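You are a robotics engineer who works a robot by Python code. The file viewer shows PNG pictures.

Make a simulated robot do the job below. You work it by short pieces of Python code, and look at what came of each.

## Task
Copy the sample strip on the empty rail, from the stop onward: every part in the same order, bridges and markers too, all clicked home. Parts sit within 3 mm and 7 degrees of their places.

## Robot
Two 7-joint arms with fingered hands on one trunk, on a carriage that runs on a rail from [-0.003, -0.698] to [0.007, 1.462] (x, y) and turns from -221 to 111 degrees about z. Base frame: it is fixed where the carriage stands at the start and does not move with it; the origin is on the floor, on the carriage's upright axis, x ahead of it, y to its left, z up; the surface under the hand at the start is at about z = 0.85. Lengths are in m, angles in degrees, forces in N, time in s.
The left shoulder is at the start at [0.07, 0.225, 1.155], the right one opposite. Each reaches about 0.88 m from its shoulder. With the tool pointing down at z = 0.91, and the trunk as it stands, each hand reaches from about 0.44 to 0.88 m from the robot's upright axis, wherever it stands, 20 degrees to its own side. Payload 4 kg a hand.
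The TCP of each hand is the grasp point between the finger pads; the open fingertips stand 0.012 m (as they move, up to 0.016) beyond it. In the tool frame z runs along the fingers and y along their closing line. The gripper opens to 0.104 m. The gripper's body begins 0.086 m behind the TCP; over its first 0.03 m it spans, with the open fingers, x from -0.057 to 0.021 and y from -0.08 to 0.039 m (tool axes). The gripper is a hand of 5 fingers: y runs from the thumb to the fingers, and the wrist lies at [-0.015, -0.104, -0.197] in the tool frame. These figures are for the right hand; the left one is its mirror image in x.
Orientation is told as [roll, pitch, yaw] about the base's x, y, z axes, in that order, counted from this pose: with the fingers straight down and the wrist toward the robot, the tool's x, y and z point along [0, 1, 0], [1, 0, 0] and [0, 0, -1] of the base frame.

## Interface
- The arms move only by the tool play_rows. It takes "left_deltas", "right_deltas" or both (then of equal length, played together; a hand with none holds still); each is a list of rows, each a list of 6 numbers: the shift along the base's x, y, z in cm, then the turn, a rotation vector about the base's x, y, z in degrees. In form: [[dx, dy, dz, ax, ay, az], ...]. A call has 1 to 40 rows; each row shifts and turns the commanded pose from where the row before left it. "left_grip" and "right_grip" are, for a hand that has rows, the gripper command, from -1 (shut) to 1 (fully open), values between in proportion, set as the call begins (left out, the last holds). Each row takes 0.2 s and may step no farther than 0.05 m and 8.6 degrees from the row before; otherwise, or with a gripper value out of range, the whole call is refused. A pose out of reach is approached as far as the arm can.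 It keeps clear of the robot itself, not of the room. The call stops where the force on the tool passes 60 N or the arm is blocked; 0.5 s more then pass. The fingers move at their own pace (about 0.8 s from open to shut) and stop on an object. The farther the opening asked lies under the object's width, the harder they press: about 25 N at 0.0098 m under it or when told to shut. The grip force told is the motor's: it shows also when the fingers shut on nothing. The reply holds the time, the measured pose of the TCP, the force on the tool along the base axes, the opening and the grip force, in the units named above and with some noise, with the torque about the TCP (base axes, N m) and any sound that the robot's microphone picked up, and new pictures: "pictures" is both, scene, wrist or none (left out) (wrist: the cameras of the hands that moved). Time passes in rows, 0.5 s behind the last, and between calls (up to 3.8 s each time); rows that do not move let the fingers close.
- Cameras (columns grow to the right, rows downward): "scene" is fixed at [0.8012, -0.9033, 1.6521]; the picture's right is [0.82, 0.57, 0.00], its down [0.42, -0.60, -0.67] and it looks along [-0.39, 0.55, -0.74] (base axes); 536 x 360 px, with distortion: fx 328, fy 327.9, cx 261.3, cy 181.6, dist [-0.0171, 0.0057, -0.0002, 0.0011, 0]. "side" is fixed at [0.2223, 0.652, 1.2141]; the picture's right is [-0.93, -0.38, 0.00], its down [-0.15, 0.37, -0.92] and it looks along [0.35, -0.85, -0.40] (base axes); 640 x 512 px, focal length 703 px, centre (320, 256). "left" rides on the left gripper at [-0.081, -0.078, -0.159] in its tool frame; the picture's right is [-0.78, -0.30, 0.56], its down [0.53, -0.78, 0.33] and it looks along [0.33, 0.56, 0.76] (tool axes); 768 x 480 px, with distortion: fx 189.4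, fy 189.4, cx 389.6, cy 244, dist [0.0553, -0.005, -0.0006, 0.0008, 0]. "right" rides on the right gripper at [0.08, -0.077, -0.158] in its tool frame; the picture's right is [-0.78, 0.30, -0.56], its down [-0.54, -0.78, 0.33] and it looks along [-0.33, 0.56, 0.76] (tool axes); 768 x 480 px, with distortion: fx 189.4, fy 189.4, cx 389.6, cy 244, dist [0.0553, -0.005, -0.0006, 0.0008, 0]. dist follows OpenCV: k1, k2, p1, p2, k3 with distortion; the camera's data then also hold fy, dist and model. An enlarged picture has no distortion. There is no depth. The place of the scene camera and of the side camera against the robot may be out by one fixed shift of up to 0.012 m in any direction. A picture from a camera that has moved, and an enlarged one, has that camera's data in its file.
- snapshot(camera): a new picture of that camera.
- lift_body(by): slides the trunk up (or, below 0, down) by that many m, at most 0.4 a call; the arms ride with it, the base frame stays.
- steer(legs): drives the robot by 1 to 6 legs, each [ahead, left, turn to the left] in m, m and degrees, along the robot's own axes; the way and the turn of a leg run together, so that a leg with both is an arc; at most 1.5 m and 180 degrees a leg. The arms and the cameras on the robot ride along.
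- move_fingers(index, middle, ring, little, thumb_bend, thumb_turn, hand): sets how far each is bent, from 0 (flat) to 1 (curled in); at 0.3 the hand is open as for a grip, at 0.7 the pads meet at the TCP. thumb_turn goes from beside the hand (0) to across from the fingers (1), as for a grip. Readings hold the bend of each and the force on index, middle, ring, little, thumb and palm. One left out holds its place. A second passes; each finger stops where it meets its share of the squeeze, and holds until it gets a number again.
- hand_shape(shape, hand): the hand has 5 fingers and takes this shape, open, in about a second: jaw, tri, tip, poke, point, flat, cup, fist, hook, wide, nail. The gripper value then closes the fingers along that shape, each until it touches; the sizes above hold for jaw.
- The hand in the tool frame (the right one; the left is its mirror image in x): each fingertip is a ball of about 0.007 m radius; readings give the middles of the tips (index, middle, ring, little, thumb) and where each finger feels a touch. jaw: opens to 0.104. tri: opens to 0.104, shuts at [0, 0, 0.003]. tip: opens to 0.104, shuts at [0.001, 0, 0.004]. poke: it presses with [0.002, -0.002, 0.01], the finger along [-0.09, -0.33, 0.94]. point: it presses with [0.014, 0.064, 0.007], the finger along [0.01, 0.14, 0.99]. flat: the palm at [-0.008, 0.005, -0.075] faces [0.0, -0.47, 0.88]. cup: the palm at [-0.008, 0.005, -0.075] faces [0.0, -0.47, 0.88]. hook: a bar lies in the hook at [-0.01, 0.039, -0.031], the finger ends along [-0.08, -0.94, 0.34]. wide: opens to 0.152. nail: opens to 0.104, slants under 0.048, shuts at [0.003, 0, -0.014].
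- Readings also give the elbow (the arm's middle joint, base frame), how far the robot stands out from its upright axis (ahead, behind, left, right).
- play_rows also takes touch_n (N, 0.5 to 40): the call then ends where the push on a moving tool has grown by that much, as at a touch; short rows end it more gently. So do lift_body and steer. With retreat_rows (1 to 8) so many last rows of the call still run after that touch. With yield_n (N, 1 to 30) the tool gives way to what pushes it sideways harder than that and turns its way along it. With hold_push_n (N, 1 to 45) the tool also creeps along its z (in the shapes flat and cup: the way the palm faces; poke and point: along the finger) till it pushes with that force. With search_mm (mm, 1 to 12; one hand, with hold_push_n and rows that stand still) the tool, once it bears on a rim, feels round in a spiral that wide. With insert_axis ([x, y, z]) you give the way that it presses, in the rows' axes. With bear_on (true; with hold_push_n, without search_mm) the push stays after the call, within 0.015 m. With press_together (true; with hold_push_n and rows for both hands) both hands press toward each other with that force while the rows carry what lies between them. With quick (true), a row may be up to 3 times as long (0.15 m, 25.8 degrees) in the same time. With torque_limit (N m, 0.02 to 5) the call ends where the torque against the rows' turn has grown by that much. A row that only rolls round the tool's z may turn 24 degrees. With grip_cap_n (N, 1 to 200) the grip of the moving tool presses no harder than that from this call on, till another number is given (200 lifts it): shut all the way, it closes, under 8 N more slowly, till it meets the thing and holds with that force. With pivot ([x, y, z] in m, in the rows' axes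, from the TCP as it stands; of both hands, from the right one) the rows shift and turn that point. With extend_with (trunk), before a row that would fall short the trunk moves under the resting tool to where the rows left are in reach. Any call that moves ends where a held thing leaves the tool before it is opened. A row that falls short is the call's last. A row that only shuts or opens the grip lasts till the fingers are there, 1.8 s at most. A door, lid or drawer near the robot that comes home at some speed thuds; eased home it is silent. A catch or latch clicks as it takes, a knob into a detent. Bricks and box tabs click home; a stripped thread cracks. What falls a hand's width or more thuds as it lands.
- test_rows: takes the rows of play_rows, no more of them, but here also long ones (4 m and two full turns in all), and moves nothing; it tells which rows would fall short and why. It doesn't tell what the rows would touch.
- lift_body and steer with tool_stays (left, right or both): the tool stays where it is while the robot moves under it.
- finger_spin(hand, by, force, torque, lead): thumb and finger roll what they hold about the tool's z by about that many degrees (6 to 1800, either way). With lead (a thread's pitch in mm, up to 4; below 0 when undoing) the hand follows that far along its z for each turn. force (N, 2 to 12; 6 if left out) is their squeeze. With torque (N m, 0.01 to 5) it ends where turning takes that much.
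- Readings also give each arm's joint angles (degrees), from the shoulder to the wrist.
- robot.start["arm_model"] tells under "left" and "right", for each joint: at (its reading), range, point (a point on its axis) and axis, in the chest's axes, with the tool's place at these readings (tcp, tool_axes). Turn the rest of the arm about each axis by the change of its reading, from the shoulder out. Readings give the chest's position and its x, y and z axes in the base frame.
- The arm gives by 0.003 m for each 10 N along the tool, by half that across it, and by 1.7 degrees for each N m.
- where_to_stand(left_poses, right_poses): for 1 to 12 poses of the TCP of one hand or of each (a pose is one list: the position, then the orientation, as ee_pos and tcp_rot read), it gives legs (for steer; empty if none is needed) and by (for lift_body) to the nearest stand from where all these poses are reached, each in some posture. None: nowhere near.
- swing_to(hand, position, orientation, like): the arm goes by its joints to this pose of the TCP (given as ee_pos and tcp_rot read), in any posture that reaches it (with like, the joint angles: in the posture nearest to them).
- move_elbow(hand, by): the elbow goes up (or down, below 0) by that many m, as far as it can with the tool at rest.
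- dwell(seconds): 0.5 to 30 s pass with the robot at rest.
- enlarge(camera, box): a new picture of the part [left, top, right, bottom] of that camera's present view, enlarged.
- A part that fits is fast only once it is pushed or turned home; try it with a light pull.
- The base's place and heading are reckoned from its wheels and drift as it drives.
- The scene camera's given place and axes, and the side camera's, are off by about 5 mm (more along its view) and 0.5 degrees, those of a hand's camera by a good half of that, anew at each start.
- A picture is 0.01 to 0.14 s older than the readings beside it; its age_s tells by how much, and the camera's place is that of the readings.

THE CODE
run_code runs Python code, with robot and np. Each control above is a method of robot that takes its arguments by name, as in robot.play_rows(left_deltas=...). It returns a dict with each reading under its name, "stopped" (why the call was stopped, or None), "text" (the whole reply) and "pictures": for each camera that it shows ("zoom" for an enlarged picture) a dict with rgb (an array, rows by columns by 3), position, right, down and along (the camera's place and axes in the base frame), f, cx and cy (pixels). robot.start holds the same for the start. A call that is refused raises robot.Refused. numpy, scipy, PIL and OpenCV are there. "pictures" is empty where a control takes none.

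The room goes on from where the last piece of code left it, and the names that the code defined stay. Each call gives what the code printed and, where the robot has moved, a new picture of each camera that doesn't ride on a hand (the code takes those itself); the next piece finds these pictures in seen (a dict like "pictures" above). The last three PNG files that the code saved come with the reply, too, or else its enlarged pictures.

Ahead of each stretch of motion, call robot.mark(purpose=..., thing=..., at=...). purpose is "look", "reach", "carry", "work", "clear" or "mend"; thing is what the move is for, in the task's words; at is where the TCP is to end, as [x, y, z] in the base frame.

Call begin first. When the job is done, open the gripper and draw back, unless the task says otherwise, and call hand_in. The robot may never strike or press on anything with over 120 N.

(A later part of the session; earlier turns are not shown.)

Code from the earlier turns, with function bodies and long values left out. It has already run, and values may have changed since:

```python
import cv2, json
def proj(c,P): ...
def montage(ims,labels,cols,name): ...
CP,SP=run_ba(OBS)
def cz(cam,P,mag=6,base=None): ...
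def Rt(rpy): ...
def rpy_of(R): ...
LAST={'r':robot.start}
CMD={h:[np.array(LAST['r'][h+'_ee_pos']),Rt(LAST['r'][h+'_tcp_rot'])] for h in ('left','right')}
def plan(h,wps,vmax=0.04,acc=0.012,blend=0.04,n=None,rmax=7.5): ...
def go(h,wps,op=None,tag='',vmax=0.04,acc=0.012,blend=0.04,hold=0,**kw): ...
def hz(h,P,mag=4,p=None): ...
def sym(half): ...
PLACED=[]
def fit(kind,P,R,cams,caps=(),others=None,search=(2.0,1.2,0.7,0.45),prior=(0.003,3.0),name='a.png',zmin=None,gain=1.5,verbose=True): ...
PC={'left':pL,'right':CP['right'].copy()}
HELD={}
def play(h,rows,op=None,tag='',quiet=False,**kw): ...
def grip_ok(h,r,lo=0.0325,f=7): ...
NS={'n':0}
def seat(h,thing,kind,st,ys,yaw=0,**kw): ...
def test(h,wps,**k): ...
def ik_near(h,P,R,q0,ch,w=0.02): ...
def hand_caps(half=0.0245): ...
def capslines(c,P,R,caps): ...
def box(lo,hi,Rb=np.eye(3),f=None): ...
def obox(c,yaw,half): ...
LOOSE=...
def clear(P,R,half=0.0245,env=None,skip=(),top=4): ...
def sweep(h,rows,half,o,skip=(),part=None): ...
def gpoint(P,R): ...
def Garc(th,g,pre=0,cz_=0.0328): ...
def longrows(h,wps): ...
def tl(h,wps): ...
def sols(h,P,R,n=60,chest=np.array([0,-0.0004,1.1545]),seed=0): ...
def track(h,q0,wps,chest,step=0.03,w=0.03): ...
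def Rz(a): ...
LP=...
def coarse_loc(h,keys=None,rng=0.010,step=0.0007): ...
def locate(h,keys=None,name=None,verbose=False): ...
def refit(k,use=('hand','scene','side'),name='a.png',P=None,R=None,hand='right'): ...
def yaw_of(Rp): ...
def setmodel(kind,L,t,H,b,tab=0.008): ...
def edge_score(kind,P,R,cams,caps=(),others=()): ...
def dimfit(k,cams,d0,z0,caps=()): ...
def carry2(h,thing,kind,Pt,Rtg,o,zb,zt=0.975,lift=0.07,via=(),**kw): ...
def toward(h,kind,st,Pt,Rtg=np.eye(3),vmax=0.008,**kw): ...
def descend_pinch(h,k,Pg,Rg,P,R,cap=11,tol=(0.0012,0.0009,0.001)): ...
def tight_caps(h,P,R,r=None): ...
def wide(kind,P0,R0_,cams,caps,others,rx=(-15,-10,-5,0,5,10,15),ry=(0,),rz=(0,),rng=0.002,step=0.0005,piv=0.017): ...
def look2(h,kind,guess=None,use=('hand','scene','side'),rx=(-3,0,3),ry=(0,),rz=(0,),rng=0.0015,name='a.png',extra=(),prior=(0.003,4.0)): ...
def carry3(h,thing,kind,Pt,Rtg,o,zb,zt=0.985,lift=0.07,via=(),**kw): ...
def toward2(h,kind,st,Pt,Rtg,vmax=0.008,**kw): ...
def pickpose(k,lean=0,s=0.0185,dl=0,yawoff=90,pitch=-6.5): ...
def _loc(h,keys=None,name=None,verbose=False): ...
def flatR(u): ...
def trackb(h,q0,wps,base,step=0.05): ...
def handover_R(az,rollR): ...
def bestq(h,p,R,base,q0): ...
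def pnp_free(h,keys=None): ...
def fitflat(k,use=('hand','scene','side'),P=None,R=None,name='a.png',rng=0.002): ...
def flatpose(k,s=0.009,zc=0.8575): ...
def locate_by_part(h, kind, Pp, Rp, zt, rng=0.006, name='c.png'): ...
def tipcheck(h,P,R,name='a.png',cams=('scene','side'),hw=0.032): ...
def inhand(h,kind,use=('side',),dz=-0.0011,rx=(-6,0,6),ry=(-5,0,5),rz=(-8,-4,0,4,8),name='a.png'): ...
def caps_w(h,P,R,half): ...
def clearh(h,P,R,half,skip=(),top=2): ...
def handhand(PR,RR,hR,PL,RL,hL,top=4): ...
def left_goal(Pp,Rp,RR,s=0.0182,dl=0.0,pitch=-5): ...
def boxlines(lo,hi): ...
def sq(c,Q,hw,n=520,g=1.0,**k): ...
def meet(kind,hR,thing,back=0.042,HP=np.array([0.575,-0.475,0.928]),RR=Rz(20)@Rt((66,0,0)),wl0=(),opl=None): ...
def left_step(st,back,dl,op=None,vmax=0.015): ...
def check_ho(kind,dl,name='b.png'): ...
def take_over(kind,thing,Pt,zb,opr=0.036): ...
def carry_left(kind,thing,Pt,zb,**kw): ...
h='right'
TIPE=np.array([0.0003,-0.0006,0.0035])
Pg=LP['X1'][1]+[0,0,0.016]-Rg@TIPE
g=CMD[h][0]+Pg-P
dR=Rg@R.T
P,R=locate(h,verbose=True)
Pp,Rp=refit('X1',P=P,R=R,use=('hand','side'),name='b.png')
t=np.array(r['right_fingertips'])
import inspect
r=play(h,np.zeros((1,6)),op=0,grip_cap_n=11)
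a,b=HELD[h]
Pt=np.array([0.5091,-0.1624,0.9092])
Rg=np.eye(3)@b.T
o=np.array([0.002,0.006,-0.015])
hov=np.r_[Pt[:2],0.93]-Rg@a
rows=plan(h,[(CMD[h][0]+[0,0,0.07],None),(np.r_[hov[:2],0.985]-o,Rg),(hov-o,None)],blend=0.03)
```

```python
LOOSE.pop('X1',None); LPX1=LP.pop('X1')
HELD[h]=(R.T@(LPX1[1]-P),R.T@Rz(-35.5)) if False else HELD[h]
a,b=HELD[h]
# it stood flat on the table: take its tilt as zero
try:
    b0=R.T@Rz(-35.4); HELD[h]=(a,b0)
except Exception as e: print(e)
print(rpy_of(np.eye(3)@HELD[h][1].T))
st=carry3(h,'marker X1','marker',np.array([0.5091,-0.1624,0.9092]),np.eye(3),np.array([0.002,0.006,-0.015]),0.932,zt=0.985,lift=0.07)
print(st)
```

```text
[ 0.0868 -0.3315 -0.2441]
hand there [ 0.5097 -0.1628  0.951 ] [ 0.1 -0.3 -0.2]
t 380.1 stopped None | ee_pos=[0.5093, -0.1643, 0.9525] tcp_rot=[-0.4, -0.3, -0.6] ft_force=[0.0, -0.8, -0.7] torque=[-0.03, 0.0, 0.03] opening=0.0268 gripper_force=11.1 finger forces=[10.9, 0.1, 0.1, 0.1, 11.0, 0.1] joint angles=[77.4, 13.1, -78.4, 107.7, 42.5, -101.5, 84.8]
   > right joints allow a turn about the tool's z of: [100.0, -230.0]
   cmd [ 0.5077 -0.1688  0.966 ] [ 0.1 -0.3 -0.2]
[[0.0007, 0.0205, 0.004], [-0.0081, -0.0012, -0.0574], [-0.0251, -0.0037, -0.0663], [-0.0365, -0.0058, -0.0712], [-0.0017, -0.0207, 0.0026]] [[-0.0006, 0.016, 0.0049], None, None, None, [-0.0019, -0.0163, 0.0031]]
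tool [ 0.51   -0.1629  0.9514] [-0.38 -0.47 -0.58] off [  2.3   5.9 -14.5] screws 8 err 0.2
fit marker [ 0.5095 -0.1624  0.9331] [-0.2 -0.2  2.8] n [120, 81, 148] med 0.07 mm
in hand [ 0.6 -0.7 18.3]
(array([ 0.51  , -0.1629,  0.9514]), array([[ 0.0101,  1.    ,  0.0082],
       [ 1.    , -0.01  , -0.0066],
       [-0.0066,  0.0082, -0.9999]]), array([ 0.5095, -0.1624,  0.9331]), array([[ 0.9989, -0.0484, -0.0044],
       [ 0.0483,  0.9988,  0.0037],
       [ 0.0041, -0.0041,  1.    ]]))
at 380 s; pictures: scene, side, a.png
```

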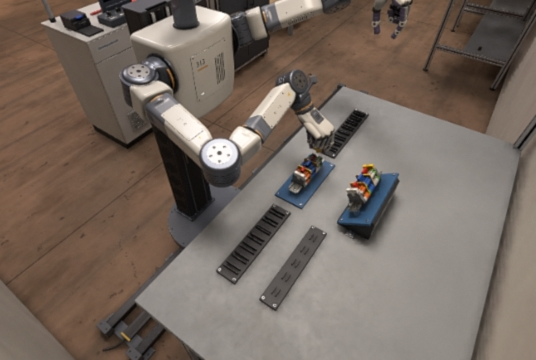

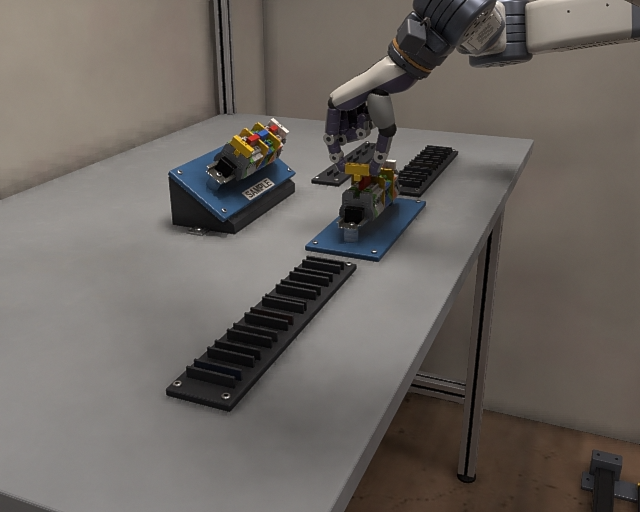

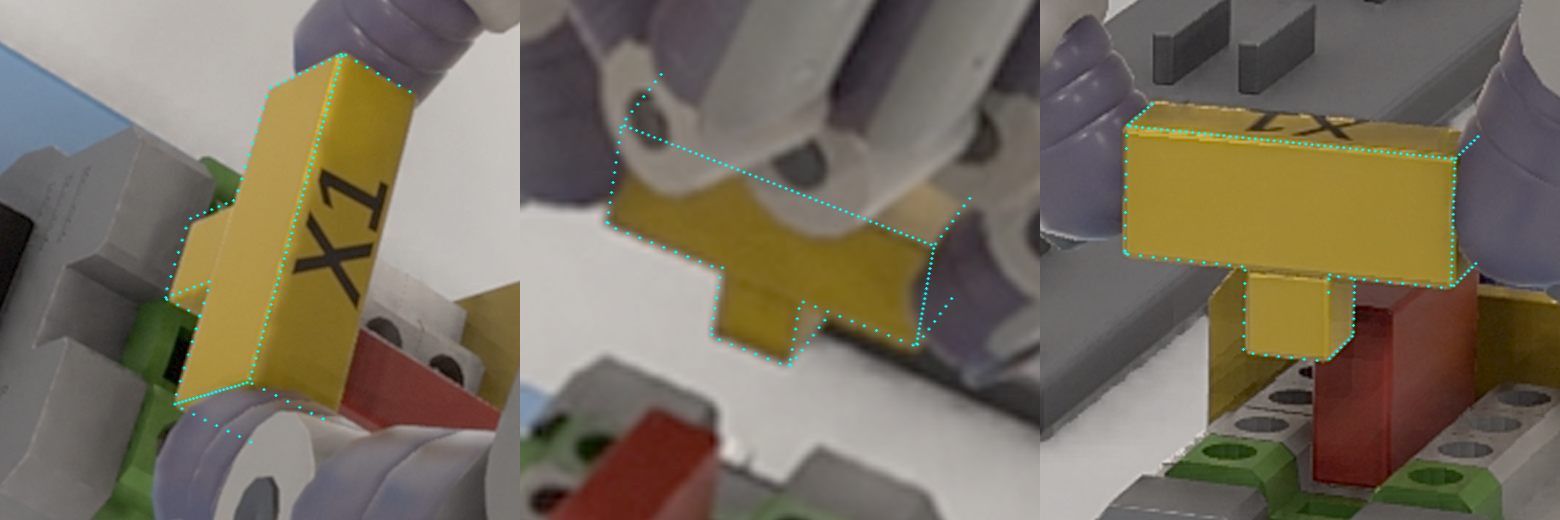

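```python
a,b=HELD[h]
robot.mark(purpose='work',thing='marker X1',at=(np.array([0.5091,-0.1624,0.9092])-b.T@a).round(4).tolist())
st=toward2(h,'marker',st,[0.5091,-0.162,0.9182],Rz(0.7))
```

```text
hand to [ 0.3 -0.1 -2.3]
F [0.5, 0.7, 1.4] None False [75.7, 12.8, -79.2, 107.3, 40.9, -101.7, 86.9]
tool [ 0.5088 -0.1632  0.9358] [-0.02  0.03 -2.63] off [  1.5   5.3 -15.2] screws 8 err 0.2
fit marker [ 0.5083 -0.1621  0.9179] [-0.4  0.5 -0.6] n [84, 59, 160] med 0.08 mm
in hand [ 1.  -0.6 18. ]
at 381 s; pictures: scene, side, a.png
```

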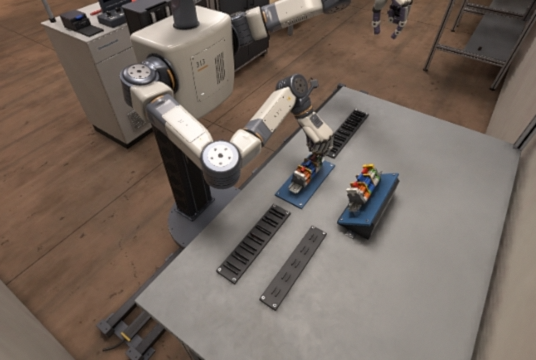

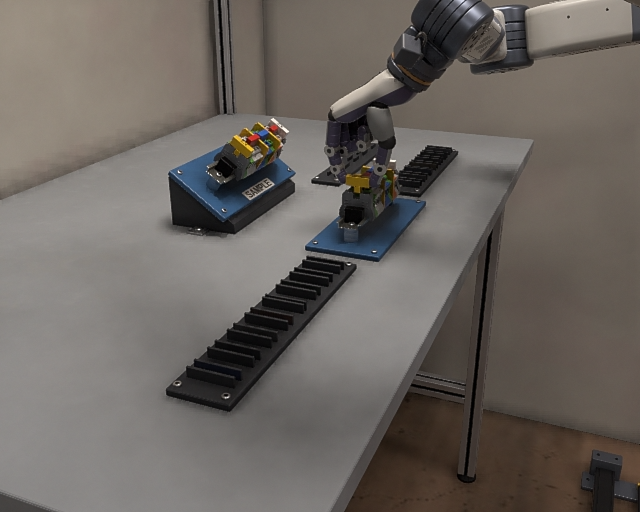

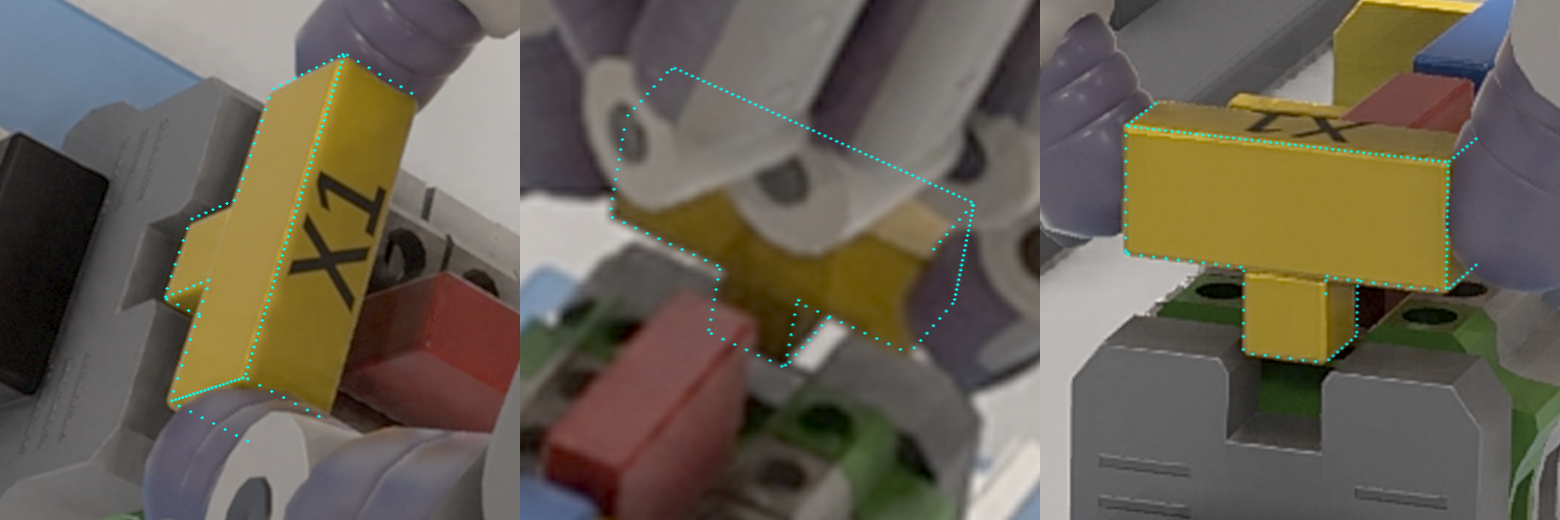

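```python
r=play(h,[[0.07,0.0,0,0,0,0.5],[0,0,-0.05,0,0,0]]+[[0,0,-0.15,0,0,0]]*4,touch_n=4)
print('snap' in r['text'])
st=look2(h,'marker')
```

```text
t 382.8 stopped None | ee_pos=[0.5107, -0.1656, 0.9307] tcp_rot=[-0.1, -0.1, -2.1] ft_force=[-0.3, 0.2, 0.5] torque=[-0.01, 0.03, 0.01] opening=0.0269 gripper_force=11.0 finger forces=[10.6, 0.0, 0.0, 0.0, 10.7, 0.0] joint angles=[76.5, 13.2, -80.4, 107.2, 41.6, -100.3, 87.2]
   > right joints allow a turn about the tool's z of: [100.0, -230.0]
   cmd [ 0.508  -0.1685  0.9445] [ 0.3 -0.1 -1.8]
False
tool [ 0.51   -0.1634  0.9299] [-0.03 -0.01 -2.12] off [  1.9   5.1 -14.7] screws 7 err 0.2
fit marker [ 0.5092 -0.1617  0.9117] [ 0.6  0.  -1.1] n [94, 27, 140] med 0.08 mm
in hand [ 1.6 -0.8 18.2]
at 383 s; pictures: scene, side, a.png
```

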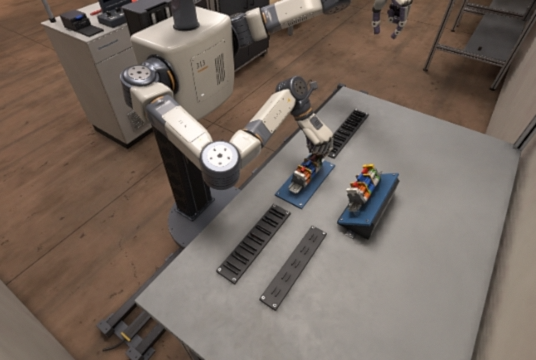

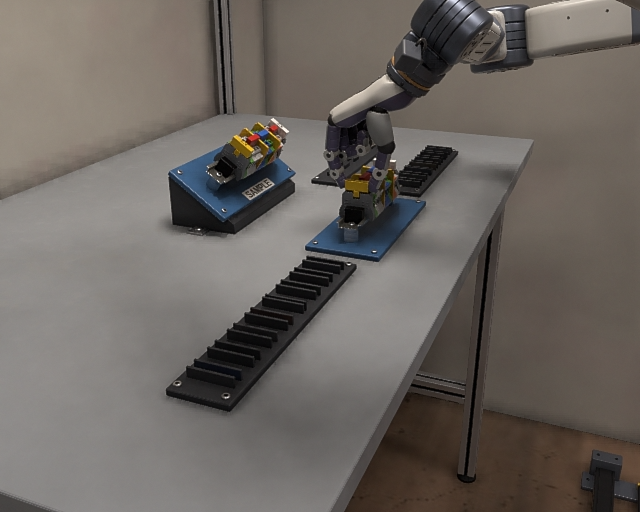

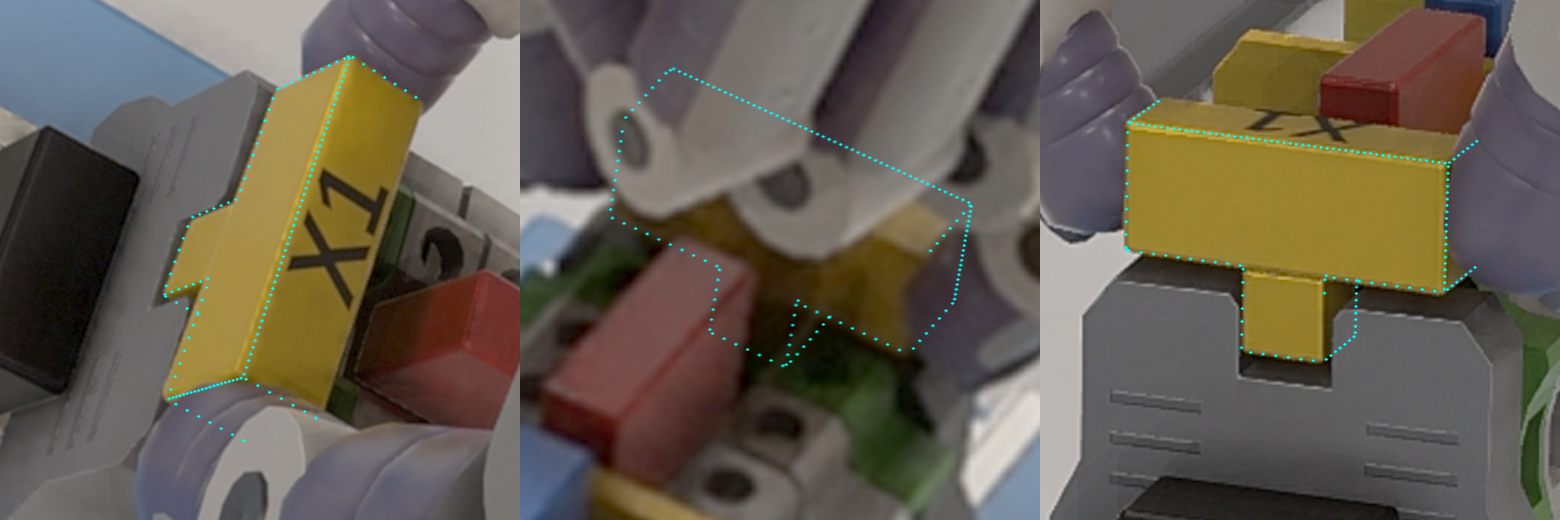

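```python
r=play(h,[[0,-0.05,-0.05,0,0,0.8]]+[[0,0,-0.14,0,0,0]]*7,touch_n=8)
print([l for l in r['text'].split('\n') if 'heard' in l or 'stop' in l])
st=look2(h,'marker')
```

```text
t 384.8 stopped stopped in row 7 (right hand): the force on the tool changed by as much as was asked; the commanded pose now lies on the row's line, as far along as the tool got | ee_pos=[0.5101, -0.1653, 0.9284] tcp_rot=[0.0, 0.0, -1.6] ft_force=[0.3, -0.4, 1.7] torque=[0.0, 0.02, 0.0] opening=0.0275 gripper_force=11.0 finger forces=[10.9, 0.0, 0.1, 0.0, 11.0, 0.0] joint angles=[76.2, 13.4, -80.5, 107.3, 41.3, -99.8, 86.7]
   > right joints allow a turn about the tool's z of: [100.0, -230.0]
   > heard: snap
   > stopped in row 7 (right hand): the force on the tool changed by as much as was asked; the commanded pose now lies on the row's line, as far along as the tool got
   cmd [ 0.508  -0.169   0.9422] [ 0.3 -0.1 -1. ]
['heard: snap', "stopped in row 7 (right hand): the force on the tool changed by as much as was asked; the commanded pose now lies on the row's line, as far along as the tool got"]
tool [ 0.51   -0.1637  0.9278] [-0.03 -0.02 -1.62] off [  2.    5.3 -14.5] screws 7 err 0.2
fit marker [ 0.5092 -0.1625  0.91  ] [-0.6 -0.4 -1.1] n [109, 16, 149] med 0.06 mm
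in hand [ 1.2 -0.9 17.8]
at 385 s; pictures: scene, side, a.png
```

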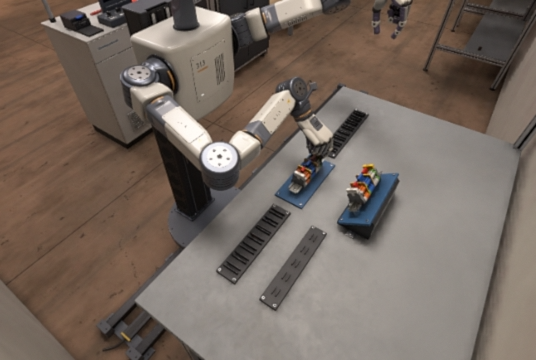

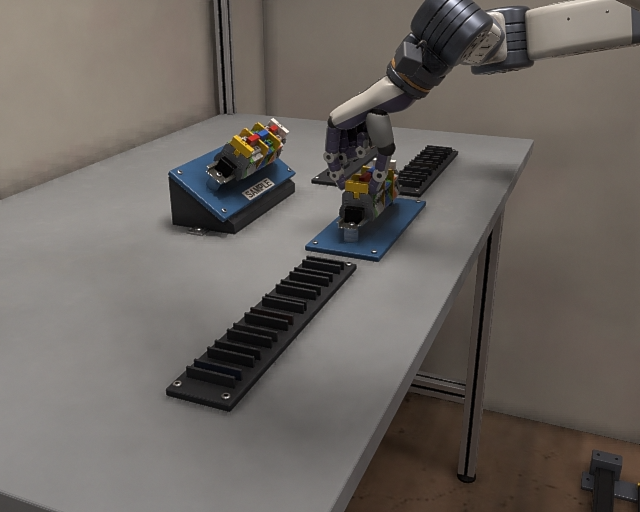

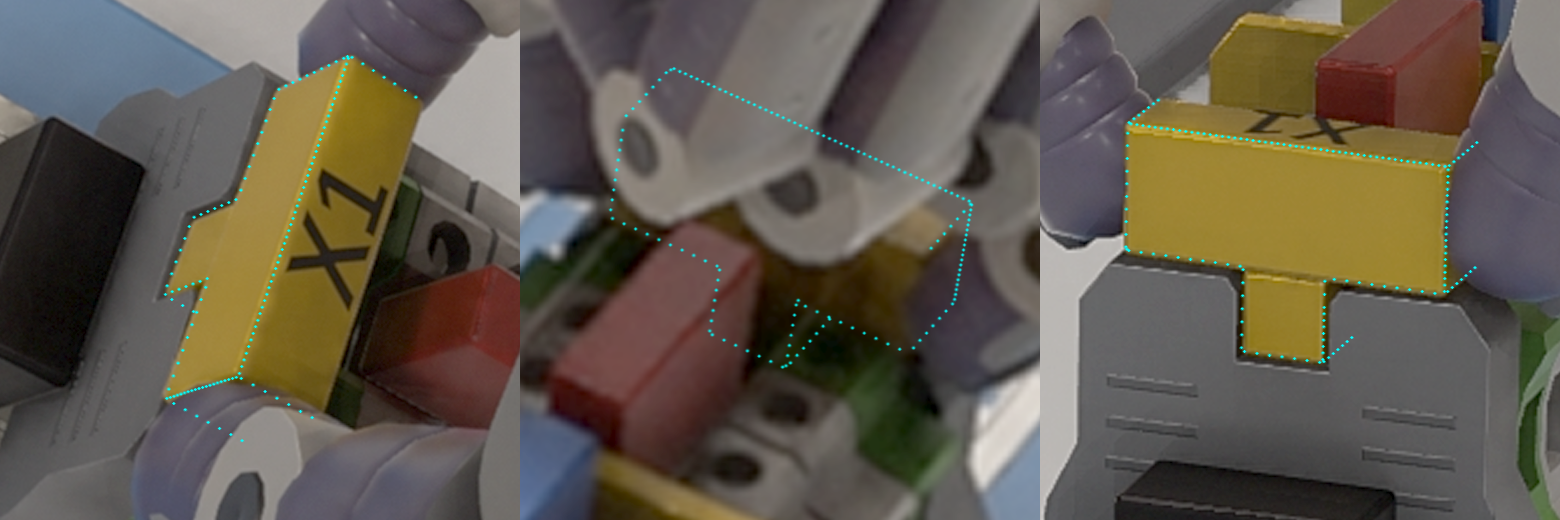

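```python
c0=CMD[h][0].copy(); end=np.array([0.50,-0.34,1.08])
rows=np.r_[np.zeros((1,6)),plan(h,[(c0+[0,0,0.02],None),(c0+[0,0,0.06],None),(end,(0,0,0))],vmax=0.04,blend=0.02)]
t=robot.test_rows(right_deltas=rows.tolist())['text']; print(len(rows),t)
print(rows[:6].round(2))
if 'every row is in reach' in t:
    robot.mark(purpose='clear',thing='marker X1',at=(end+[0.002,0.005,-0.015]).round(4).tolist())
    r=play(h,rows,op=0.043)
    print(r['text'])
```

```text
11 every row is in reach
right fingertips at the last pose, as now bent (base frame): [[0.521, -0.335, 1.061], [0.5, -0.344, 1.123], [0.498, -0.361, 1.131], [0.496, -0.373, 1.137], [0.48, -0.336, 1.062]]
[[ 0.    0.    0.    0.    0.    0.  ]
 [ 0.    0.    0.64  0.    0.    0.  ]
 [ 0.    0.    1.7   0.    0.    0.  ]
 [-0.01 -0.16  2.75  0.    0.    0.  ]
 [-0.12 -2.63  2.18 -0.05  0.01  0.17]
 [-0.15 -3.22  1.47 -0.06  0.02  0.19]]
t 388.3 stopped None | ee_pos=[0.502, -0.3356, 1.066] tcp_rot=[-0.4, 0.0, -0.2] ft_force=[-0.3, 1.5, -0.3] torque=[-0.02, 0.03, 0.0] opening=0.0437 gripper_force=0.2 finger forces=[0.0, 0.0, 0.1, 0.0, 0.0, 0.1] joint angles=[88.3, 41.2, -66.7, 121.8, 63.4, -101.4, 71.8]
   > right joints allow a turn about the tool's z of: [130.0, -220.0]
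   cmd [ 0.5  -0.34  1.08] [-0.  0.  0.]
time: 388.3
left_ee_pos: [0.5789, -0.0005, 1.2765]
left_tcp_rot: [-0.2, 0.1, 0.1]
left_ft_force: [0.6, 0.0, 0.6]
left_torque: [0.02, 0.01, 0.03]
left_opening: 0.0288
left_gripper_force: 0.0
left_shape: tip
left_bend: [0.57, 0.93, 0.95, 0.96, 0.59, 1.0]
left_finger forces: [0.1, 0.1, 0.0, 0.0, 0.1, 0.1]
left_fingertips: [[-0.0006, 0.0228, 0.0038], [0.0094, -0.0037, -0.0472], [0.0249, -0.0074, -0.0555], [0.0356, -0.0085, -0.0621], [0.0006, -0.023, 0.0034]]
left_joint angles: [111.7, 37.4, -63.9, 83.9, 75.9, -104.9, 42.0]
left_elbow: [0.3272, 0.2062, 1.2645]
right_ee_pos: [0.502, -0.3356, 1.066]
right_tcp_rot: [-0.4, 0.0, -0.2]
right_ft_force: [-0.3, 1.5, -0.3]
right_torque: [-0.02, 0.03, 0.0]
right_opening: 0.0437
right_gripper_force: 0.2
right_shape: tip
right_bend: [0.53, 0.93, 0.95, 0.96, 0.54, 1.0]
right_finger forces: [0.0, 0.0, 0.1, 0.0, 0.0, 0.1]
right_fingertips: [[0.0, 0.0275, 0.0049], [-0.0088, -0.0036, -0.0482], [-0.0253, -0.0073, -0.0564], [-0.036, -0.0085, -0.061], [0.0004, -0.0302, 0.0027]]
right_joint angles: [88.3, 41.2, -66.7, 121.8, 63.4, -101.4, 71.8]
right_elbow: [0.3345, -0.6455, 1.1526]
right joints allow a turn about the tool's z of: [130.0, -220.0]
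trunk travel left (down, up): [-0.647, 0.293]
robot x, y, heading: [-0.0002, -0.208, 0.3]
stands out: [0.627, 0.228, 1.892, 0.71]
chest position: [-0.0009, -0.2086, 1.1521]
chest axes: [[1.0, 0.0, 0.0], [0.0, 1.0, -0.0001], [0.0, 0.0001, 1.0]]
at 388 s; pictures: scene, side
```

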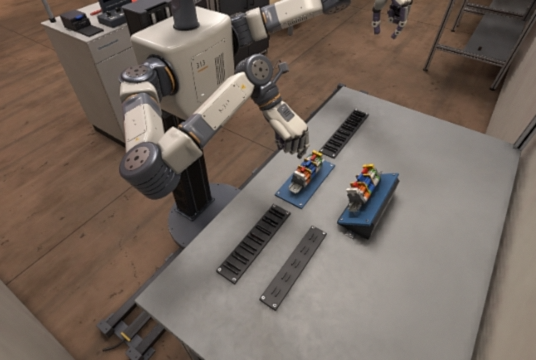

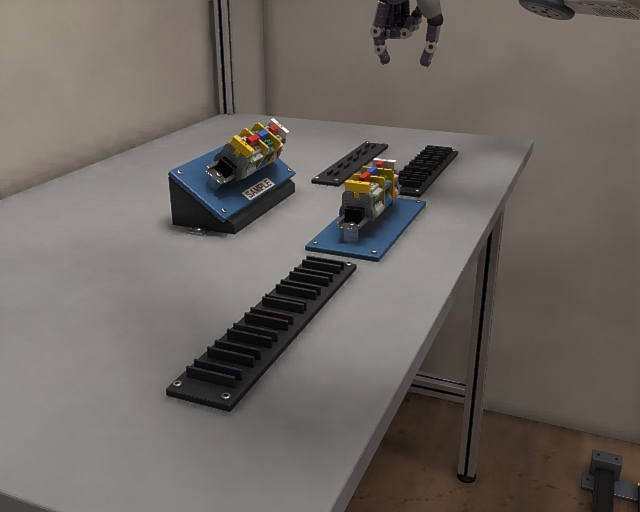

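```python
from PIL import Image
def zoomat(cam,Q,half):
    s=robot.snapshot(camera=cam)['pictures'][cam]
    d=np.array(Q)-np.array(s['position']); z=d@np.array(s['along'])
    u=s['cx']+s['f']*(d@np.array(s['right']))/z; v=s['cy']+s['f']*(d@np.array(s['down']))/z
    H,W=s['rgb'].shape[:2]; hw=half*s['f']/z
    box=[int(max(0,u-hw)),int(max(0,v-hw*0.75)),int(min(W,u+hw)),int(min(H,v+hw*0.75))]
    p=robot.enlarge(camera=cam,box=box)['pictures']['zoom']
    return p
ims=[]
for cam in ('right','left'):
    s=robot.snapshot(camera=cam)['pictures'][cam]; ims.append(s['rgb'])
Image.fromarray(np.concatenate(ims,1)).save('a.png')
pa=zoomat('right',[0.509,-0.22,0.915],0.10); pb=zoomat('right',[0.68,-0.15,0.94],0.11)
print(pa['rgb'].shape,pb['rgb'].shape)
Image.fromarray(pa['rgb']).save('b.png'); Image.fromarray(pb['rgb']).save('c.png')
```

```text
(480, 768, 3) (480, 768, 3)
at 388 s; pictures: a.png, b.png, c.png
```

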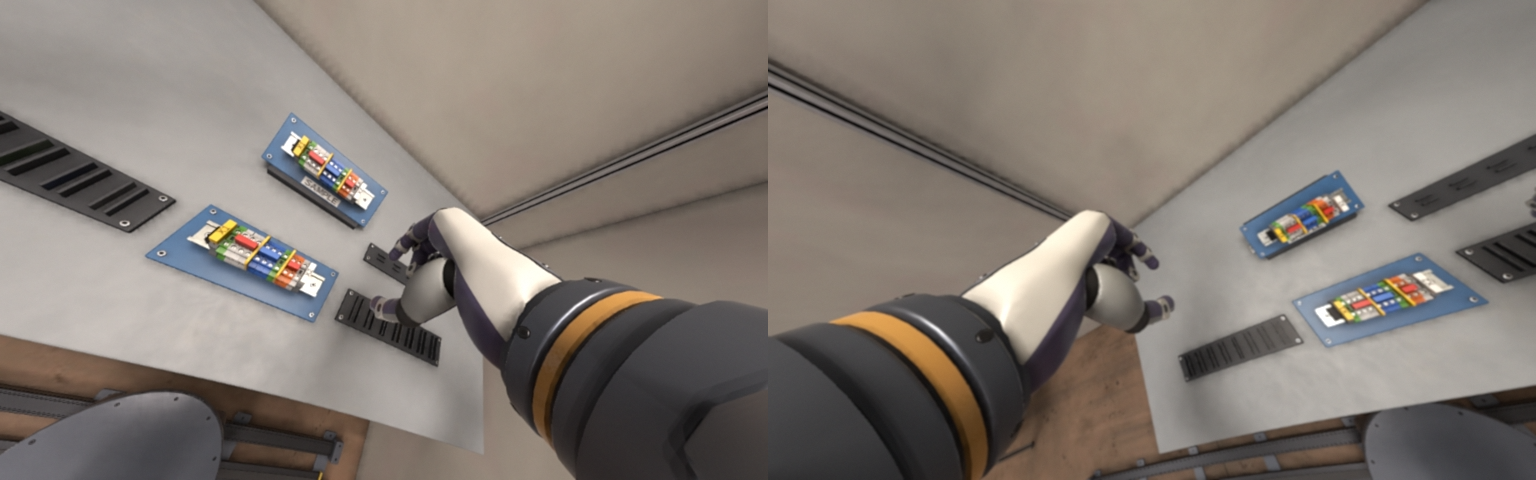

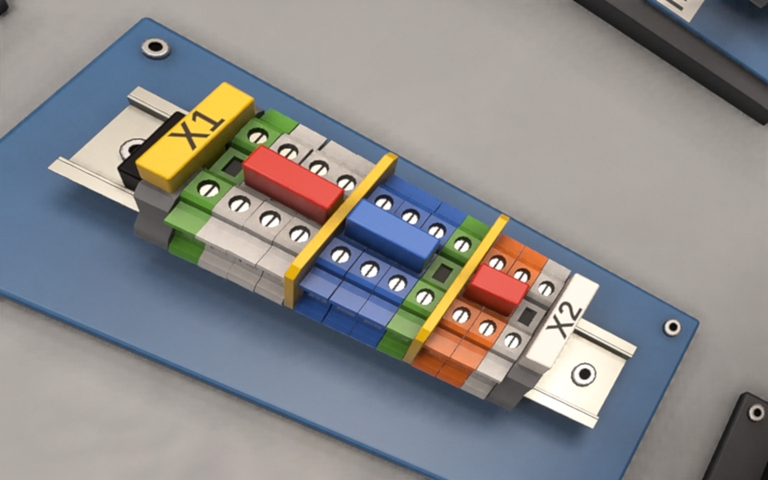

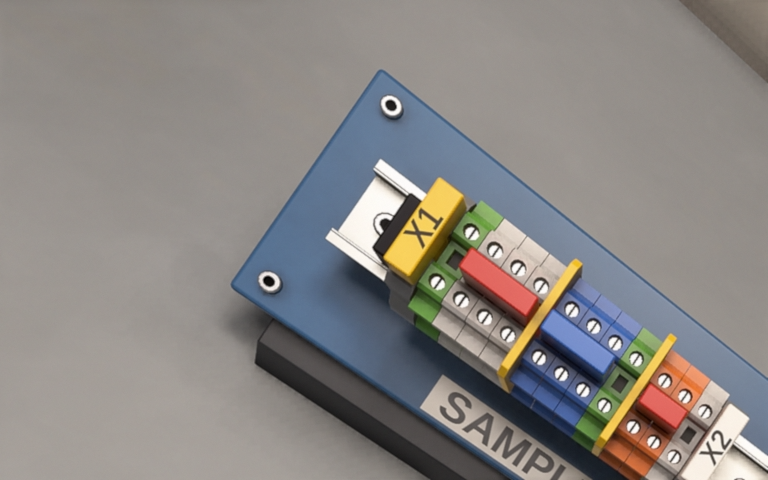

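```python
for p in PLACED:
    print(p[0],np.round(p[1],4),rpy_of(np.array(p[2])@np.array([[0,1,0],[1,0,0],[0,0,-1.]])).round(1) if False else np.round(np.degrees(np.arctan2(p[2][1,0],p[2][0,0])),1))
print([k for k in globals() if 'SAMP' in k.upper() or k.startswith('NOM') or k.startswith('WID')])
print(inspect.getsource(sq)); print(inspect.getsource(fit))
Pr,Rr=locate('right'); print(Pr,rpy_of(Rr))
```

```text
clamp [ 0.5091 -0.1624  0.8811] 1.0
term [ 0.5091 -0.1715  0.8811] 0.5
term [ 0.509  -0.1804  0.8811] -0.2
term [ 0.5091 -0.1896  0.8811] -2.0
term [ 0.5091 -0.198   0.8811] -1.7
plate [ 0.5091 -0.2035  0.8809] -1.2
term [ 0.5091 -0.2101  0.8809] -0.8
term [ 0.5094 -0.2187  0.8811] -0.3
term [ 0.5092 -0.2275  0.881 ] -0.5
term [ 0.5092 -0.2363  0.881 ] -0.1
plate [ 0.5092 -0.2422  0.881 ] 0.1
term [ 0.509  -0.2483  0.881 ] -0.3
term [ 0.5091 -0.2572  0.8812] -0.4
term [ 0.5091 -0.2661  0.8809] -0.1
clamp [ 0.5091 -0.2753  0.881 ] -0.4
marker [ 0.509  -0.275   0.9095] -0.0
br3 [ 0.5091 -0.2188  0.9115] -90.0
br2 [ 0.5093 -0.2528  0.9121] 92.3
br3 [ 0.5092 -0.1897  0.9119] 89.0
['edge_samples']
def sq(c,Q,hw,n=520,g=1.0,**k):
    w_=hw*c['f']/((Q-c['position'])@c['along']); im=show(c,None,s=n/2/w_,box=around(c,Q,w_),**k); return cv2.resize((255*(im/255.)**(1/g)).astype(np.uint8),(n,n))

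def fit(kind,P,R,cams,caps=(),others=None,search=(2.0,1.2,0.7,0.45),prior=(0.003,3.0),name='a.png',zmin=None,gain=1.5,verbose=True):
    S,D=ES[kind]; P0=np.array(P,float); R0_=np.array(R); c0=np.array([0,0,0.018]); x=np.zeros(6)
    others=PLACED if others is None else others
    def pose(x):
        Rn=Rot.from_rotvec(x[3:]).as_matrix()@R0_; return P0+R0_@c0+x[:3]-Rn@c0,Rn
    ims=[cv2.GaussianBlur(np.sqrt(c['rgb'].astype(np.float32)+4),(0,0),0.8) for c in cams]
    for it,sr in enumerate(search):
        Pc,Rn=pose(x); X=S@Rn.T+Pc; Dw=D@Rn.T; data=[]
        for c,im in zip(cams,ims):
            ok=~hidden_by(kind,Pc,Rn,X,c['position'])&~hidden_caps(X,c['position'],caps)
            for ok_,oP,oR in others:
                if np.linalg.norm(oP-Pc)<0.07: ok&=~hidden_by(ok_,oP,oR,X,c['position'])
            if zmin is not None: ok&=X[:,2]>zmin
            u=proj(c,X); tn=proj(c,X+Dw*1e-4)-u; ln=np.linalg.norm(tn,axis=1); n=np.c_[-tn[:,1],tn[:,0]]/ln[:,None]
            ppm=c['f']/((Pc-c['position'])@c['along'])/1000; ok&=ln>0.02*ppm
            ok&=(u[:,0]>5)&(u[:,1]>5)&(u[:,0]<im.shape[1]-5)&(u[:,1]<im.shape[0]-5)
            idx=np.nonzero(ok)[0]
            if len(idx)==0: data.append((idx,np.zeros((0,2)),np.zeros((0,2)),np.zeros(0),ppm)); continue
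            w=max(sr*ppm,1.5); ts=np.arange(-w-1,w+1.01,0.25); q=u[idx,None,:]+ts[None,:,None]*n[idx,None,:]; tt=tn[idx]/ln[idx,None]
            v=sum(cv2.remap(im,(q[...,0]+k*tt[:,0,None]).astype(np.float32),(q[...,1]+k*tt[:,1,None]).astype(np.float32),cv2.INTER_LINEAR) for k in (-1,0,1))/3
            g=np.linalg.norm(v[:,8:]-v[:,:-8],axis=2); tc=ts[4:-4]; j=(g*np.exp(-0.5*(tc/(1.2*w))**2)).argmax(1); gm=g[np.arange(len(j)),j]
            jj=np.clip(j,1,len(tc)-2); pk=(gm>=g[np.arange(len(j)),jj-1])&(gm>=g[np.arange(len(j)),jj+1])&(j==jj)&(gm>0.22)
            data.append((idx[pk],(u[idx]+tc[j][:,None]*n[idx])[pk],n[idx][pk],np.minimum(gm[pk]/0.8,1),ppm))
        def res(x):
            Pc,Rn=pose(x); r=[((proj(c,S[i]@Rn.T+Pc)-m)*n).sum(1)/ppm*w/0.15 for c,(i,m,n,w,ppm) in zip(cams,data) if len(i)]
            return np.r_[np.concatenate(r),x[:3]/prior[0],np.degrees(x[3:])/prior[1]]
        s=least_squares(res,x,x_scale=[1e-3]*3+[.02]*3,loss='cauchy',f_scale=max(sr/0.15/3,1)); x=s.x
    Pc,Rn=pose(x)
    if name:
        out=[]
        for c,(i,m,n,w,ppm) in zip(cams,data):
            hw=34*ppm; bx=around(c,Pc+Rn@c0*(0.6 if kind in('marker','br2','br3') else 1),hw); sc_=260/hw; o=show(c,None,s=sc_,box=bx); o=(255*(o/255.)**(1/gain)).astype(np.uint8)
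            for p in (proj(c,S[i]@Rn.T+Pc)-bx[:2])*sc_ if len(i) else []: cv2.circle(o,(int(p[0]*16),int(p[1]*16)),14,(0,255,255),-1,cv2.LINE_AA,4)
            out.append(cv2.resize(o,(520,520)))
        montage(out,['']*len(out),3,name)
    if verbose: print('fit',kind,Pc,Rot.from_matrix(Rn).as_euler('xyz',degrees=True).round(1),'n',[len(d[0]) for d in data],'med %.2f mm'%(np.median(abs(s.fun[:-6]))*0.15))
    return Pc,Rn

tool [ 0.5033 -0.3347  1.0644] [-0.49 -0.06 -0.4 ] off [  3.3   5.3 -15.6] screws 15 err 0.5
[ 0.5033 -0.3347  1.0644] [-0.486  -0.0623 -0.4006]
at 388 s; pictures: 4546_zoom.png, 4547_zoom.png, 4548_zoom.png
```

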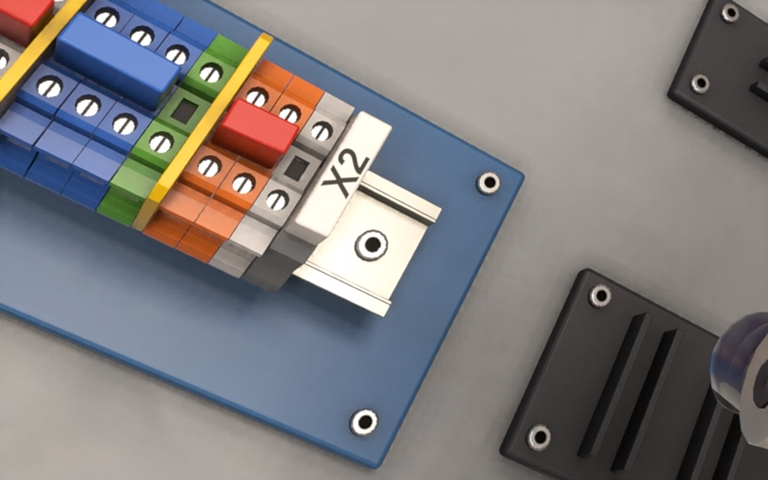

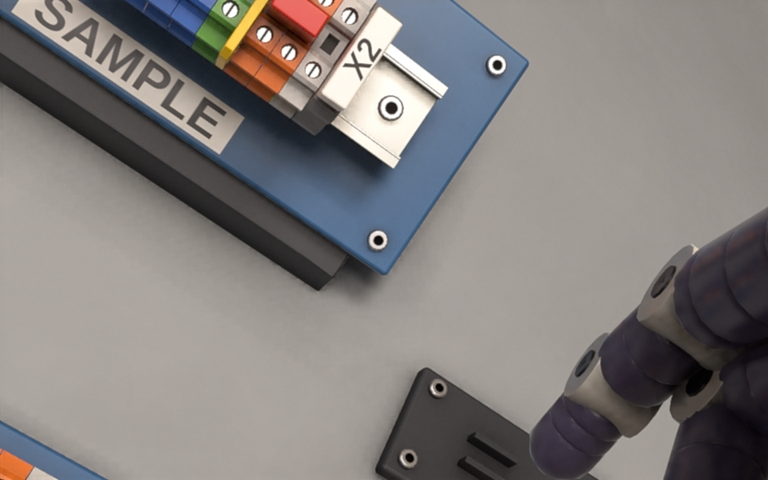

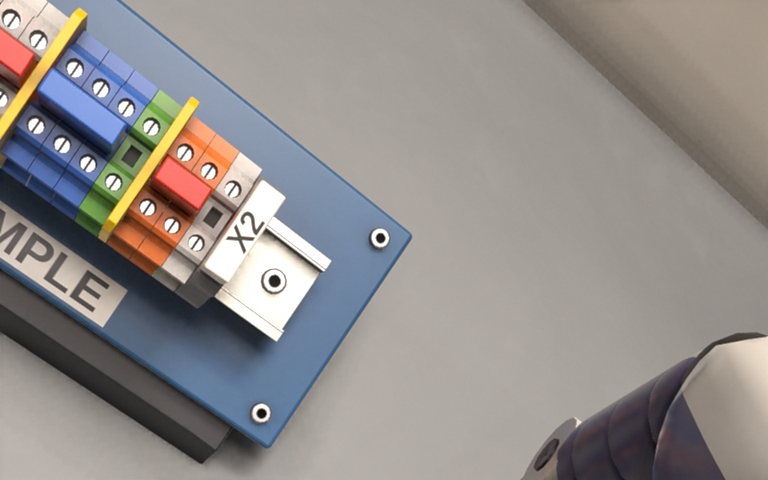

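```python
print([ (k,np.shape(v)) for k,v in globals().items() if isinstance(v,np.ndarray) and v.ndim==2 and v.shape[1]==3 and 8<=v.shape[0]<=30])
```

```text
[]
at 388 s; pictures: none, as the robot has not moved
```

```python
for k,v in list(globals().items()):
    if isinstance(v,dict) and 6<=len(v)<=40 and not k.startswith('_'):
        try:
            if all(np.shape(x)==(3,) for x in v.values()): print(k,{a:np.round(b,4).tolist() for a,b in v.items()})
        except Exception: pass
```

```text
scr {'R1': [0.5231, -0.3674, 0.858], 'R2': [0.4745, -0.6286, 0.858], 'R3': [0.5223, -0.6285, 0.858], 'S0': [0.6123, -0.3695, 0.858], 'S1': [0.6464, -0.3694, 0.858], 'S2': [0.6124, -0.6257, 0.858], 'S3': [0.6465, -0.6254, 0.858], 'L0': [0.4743, -0.0572, 0.858], 'L1': [0.5221, -0.0566, 0.858], 'L3': [0.522, 0.242, 0.858], 'B0': [0.4582, -0.1056, 0.858], 'B1': [0.5384, -0.1057, 0.858], 'B2': [0.4581, -0.3157, 0.858], 'B3': [0.5383, -0.3149, 0.858], 'R0': [0.4753, -0.3674, 0.858], 'L2': [0.4741, 0.2414, 0.858], 'T1': [0.496, -0.2851, 0.875]}
scr_scene {'R1': [0.5231, -0.3674, 0.858], 'R2': [0.4745, -0.6286, 0.858], 'R3': [0.5223, -0.6285, 0.858], 'S0': [0.6123, -0.3695, 0.858], 'S1': [0.6464, -0.3694, 0.858], 'S2': [0.6124, -0.6257, 0.858], 'S3': [0.6465, -0.6254, 0.858], 'L0': [0.4743, -0.0572, 0.858], 'L1': [0.5221, -0.0566, 0.858], 'L3': [0.522, 0.242, 0.858], 'B0': [0.4582, -0.1056, 0.858], 'B1': [0.5384, -0.1057, 0.858], 'B2': [0.4581, -0.3157, 0.858], 'B3': [0.5383, -0.3149, 0.858], 'R0': [0.4753, -0.3674, 0.858], 'L2': [0.4741, 0.2414, 0.858], 'T1': [0.496, -0.2851, 0.875]}
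scr2 {'R1': [0.533, -0.3736, 0.8602], 'R2': [0.4849, -0.633, 0.8602], 'R3': [0.5329, -0.633, 0.8602], 'S0': [0.6217, -0.3766, 0.8602], 'S1': [0.6557, -0.3766, 0.8602], 'S2': [0.6216, -0.6299, 0.8602], 'S3': [0.6555, -0.63, 0.8602], 'L0': [0.4852, -0.0671, 0.8602], 'L1': [0.5331, -0.0672, 0.8602], 'L3': [0.5334, 0.2284, 0.8602], 'B0': [0.4692, -0.1151, 0.8602], 'B1': [0.5491, -0.1151, 0.8602], 'B2': [0.4691, -0.3227, 0.8602], 'B3': [0.549, -0.3227, 0.8602], 'R0': [0.4851, -0.3736, 0.8602], 'L2': [0.4855, 0.2284, 0.8602], 'T1': [0.509, -0.2968, 0.8816], 'T0': [0.5092, -0.141, 0.8816]}
SP {'B0': [0.4692, -0.1151, 0.8602], 'B1': [0.5491, -0.1151, 0.8602], 'B2': [0.4691, -0.3227, 0.8602], 'B3': [0.549, -0.3227, 0.8602], 'L0': [0.4852, -0.0671, 0.8602], 'L1': [0.5331, -0.0672, 0.8602], 'L2': [0.4855, 0.2284, 0.8602], 'L3': [0.5334, 0.2284, 0.8602], 'R0': [0.4851, -0.3736, 0.8602], 'R1': [0.533, -0.3736, 0.8602], 'R2': [0.4849, -0.633, 0.8602], 'R3': [0.5329, -0.633, 0.8602], 'S0': [0.6217, -0.3766, 0.8602], 'S1': [0.6557, -0.3766, 0.8602], 'S2': [0.6216, -0.6299, 0.8602], 'S3': [0.6555, -0.63, 0.8602], 'T0': [0.5092, -0.141, 0.8816], 'T1': [0.509, -0.2968, 0.8816], 'U2': [0.6793, -0.3228, 0.8854], 'U3': [0.7447, -0.3228, 0.9312]}
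SPt {'B0': [0.4702, -0.113, 0.8624], 'B1': [0.5497, -0.113, 0.8624], 'B2': [0.4702, -0.3198, 0.8624], 'B3': [0.5497, -0.3198, 0.8624], 'L0': [0.4861, -0.0653, 0.8624], 'L1': [0.5338, -0.0652, 0.8624], 'L2': [0.4861, 0.2294, 0.8624], 'L3': [0.5339, 0.2293, 0.8624], 'R0': [0.4861, -0.3705, 0.8624], 'R1': [0.5338, -0.3705, 0.8624], 'R2': [0.4861, -0.6289, 0.8624], 'R3': [0.5339, -0.629, 0.8624], 'S0': [0.6223, -0.3734, 0.8624], 'S1': [0.6561, -0.3734, 0.8624], 'S2': [0.6222, -0.6258, 0.8624], 'S3': [0.6561, -0.6258, 0.8624], 'T0': [0.51, -0.1389, 0.8838], 'T1': [0.51, -0.294, 0.8838]}
at 388 s; pictures: none, as the robot has not moved
```

```python
B2=np.array(SP['B2']);U2=np.array(SP['U2']);U3=np.array(SP['U3']); ex=(U3-U2)/np.linalg.norm(U3-U2); ey=np.array([0,1.,0]); ez=np.cross(ex,ey); Ms=np.c_[ex,ey,ez]
toS=lambda Q:(np.asarray(Q)-B2)@Ms.T+U2
Qc=np.array([0.5091,-0.218,0.915])
ca=hz('right',Qc,4,PC['right']); cb=hz('right',toS(Qc),6,PC['right'])
def rect(c,f,z,ppm=10):
    ys=np.arange(-0.145,-0.292,-0.001/ppm); xs=np.arange(0.535,0.483,-0.001/ppm)
    X,Y=np.meshgrid(xs,ys,indexing='ij'); Q=np.c_[X.ravel(),Y.ravel(),np.full(X.size,z)]
    u=proj(c,f(Q)).astype(np.float32).reshape(X.shape+(2,))
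    return cv2.remap(c['rgb'],u[...,0],u[...,1],cv2.INTER_CUBIC)
A=rect(ca,lambda q:q,0.9165); B=rect(cb,toS,0.9165)
im=np.concatenate([A,B],0).copy()
for k in range(0,im.shape[1],100): cv2.line(im,(k,A.shape[0]-40),(k,A.shape[0]+40),(255,255,0),1)
Image.fromarray(im).save('a.png')
s1=cz('side',np.array([0.5091,-0.21,0.905])); s2=cz('side',toS([0.5091,-0.21,0.905])); s3=cz('scene',np.array([0.5091,-0.218,0.905])); s4=cz('scene',toS([0.5091,-0.218,0.905]))
montage([sq(s1,np.array([0.5091,-0.21,0.905]),0.055,700,1.3),sq(s2,toS([0.5091,-0.21,0.905]),0.06,700,1.3),sq(s3,np.array([0.5091,-0.218,0.905]),0.08,700,1.3),sq(s4,toS([0.5091,-0.218,0.905]),0.08,700,1.3)],['copy','sample','copy','sample'],2,'b.png')
```

```text
at 388 s; pictures: a.png, b.png
```

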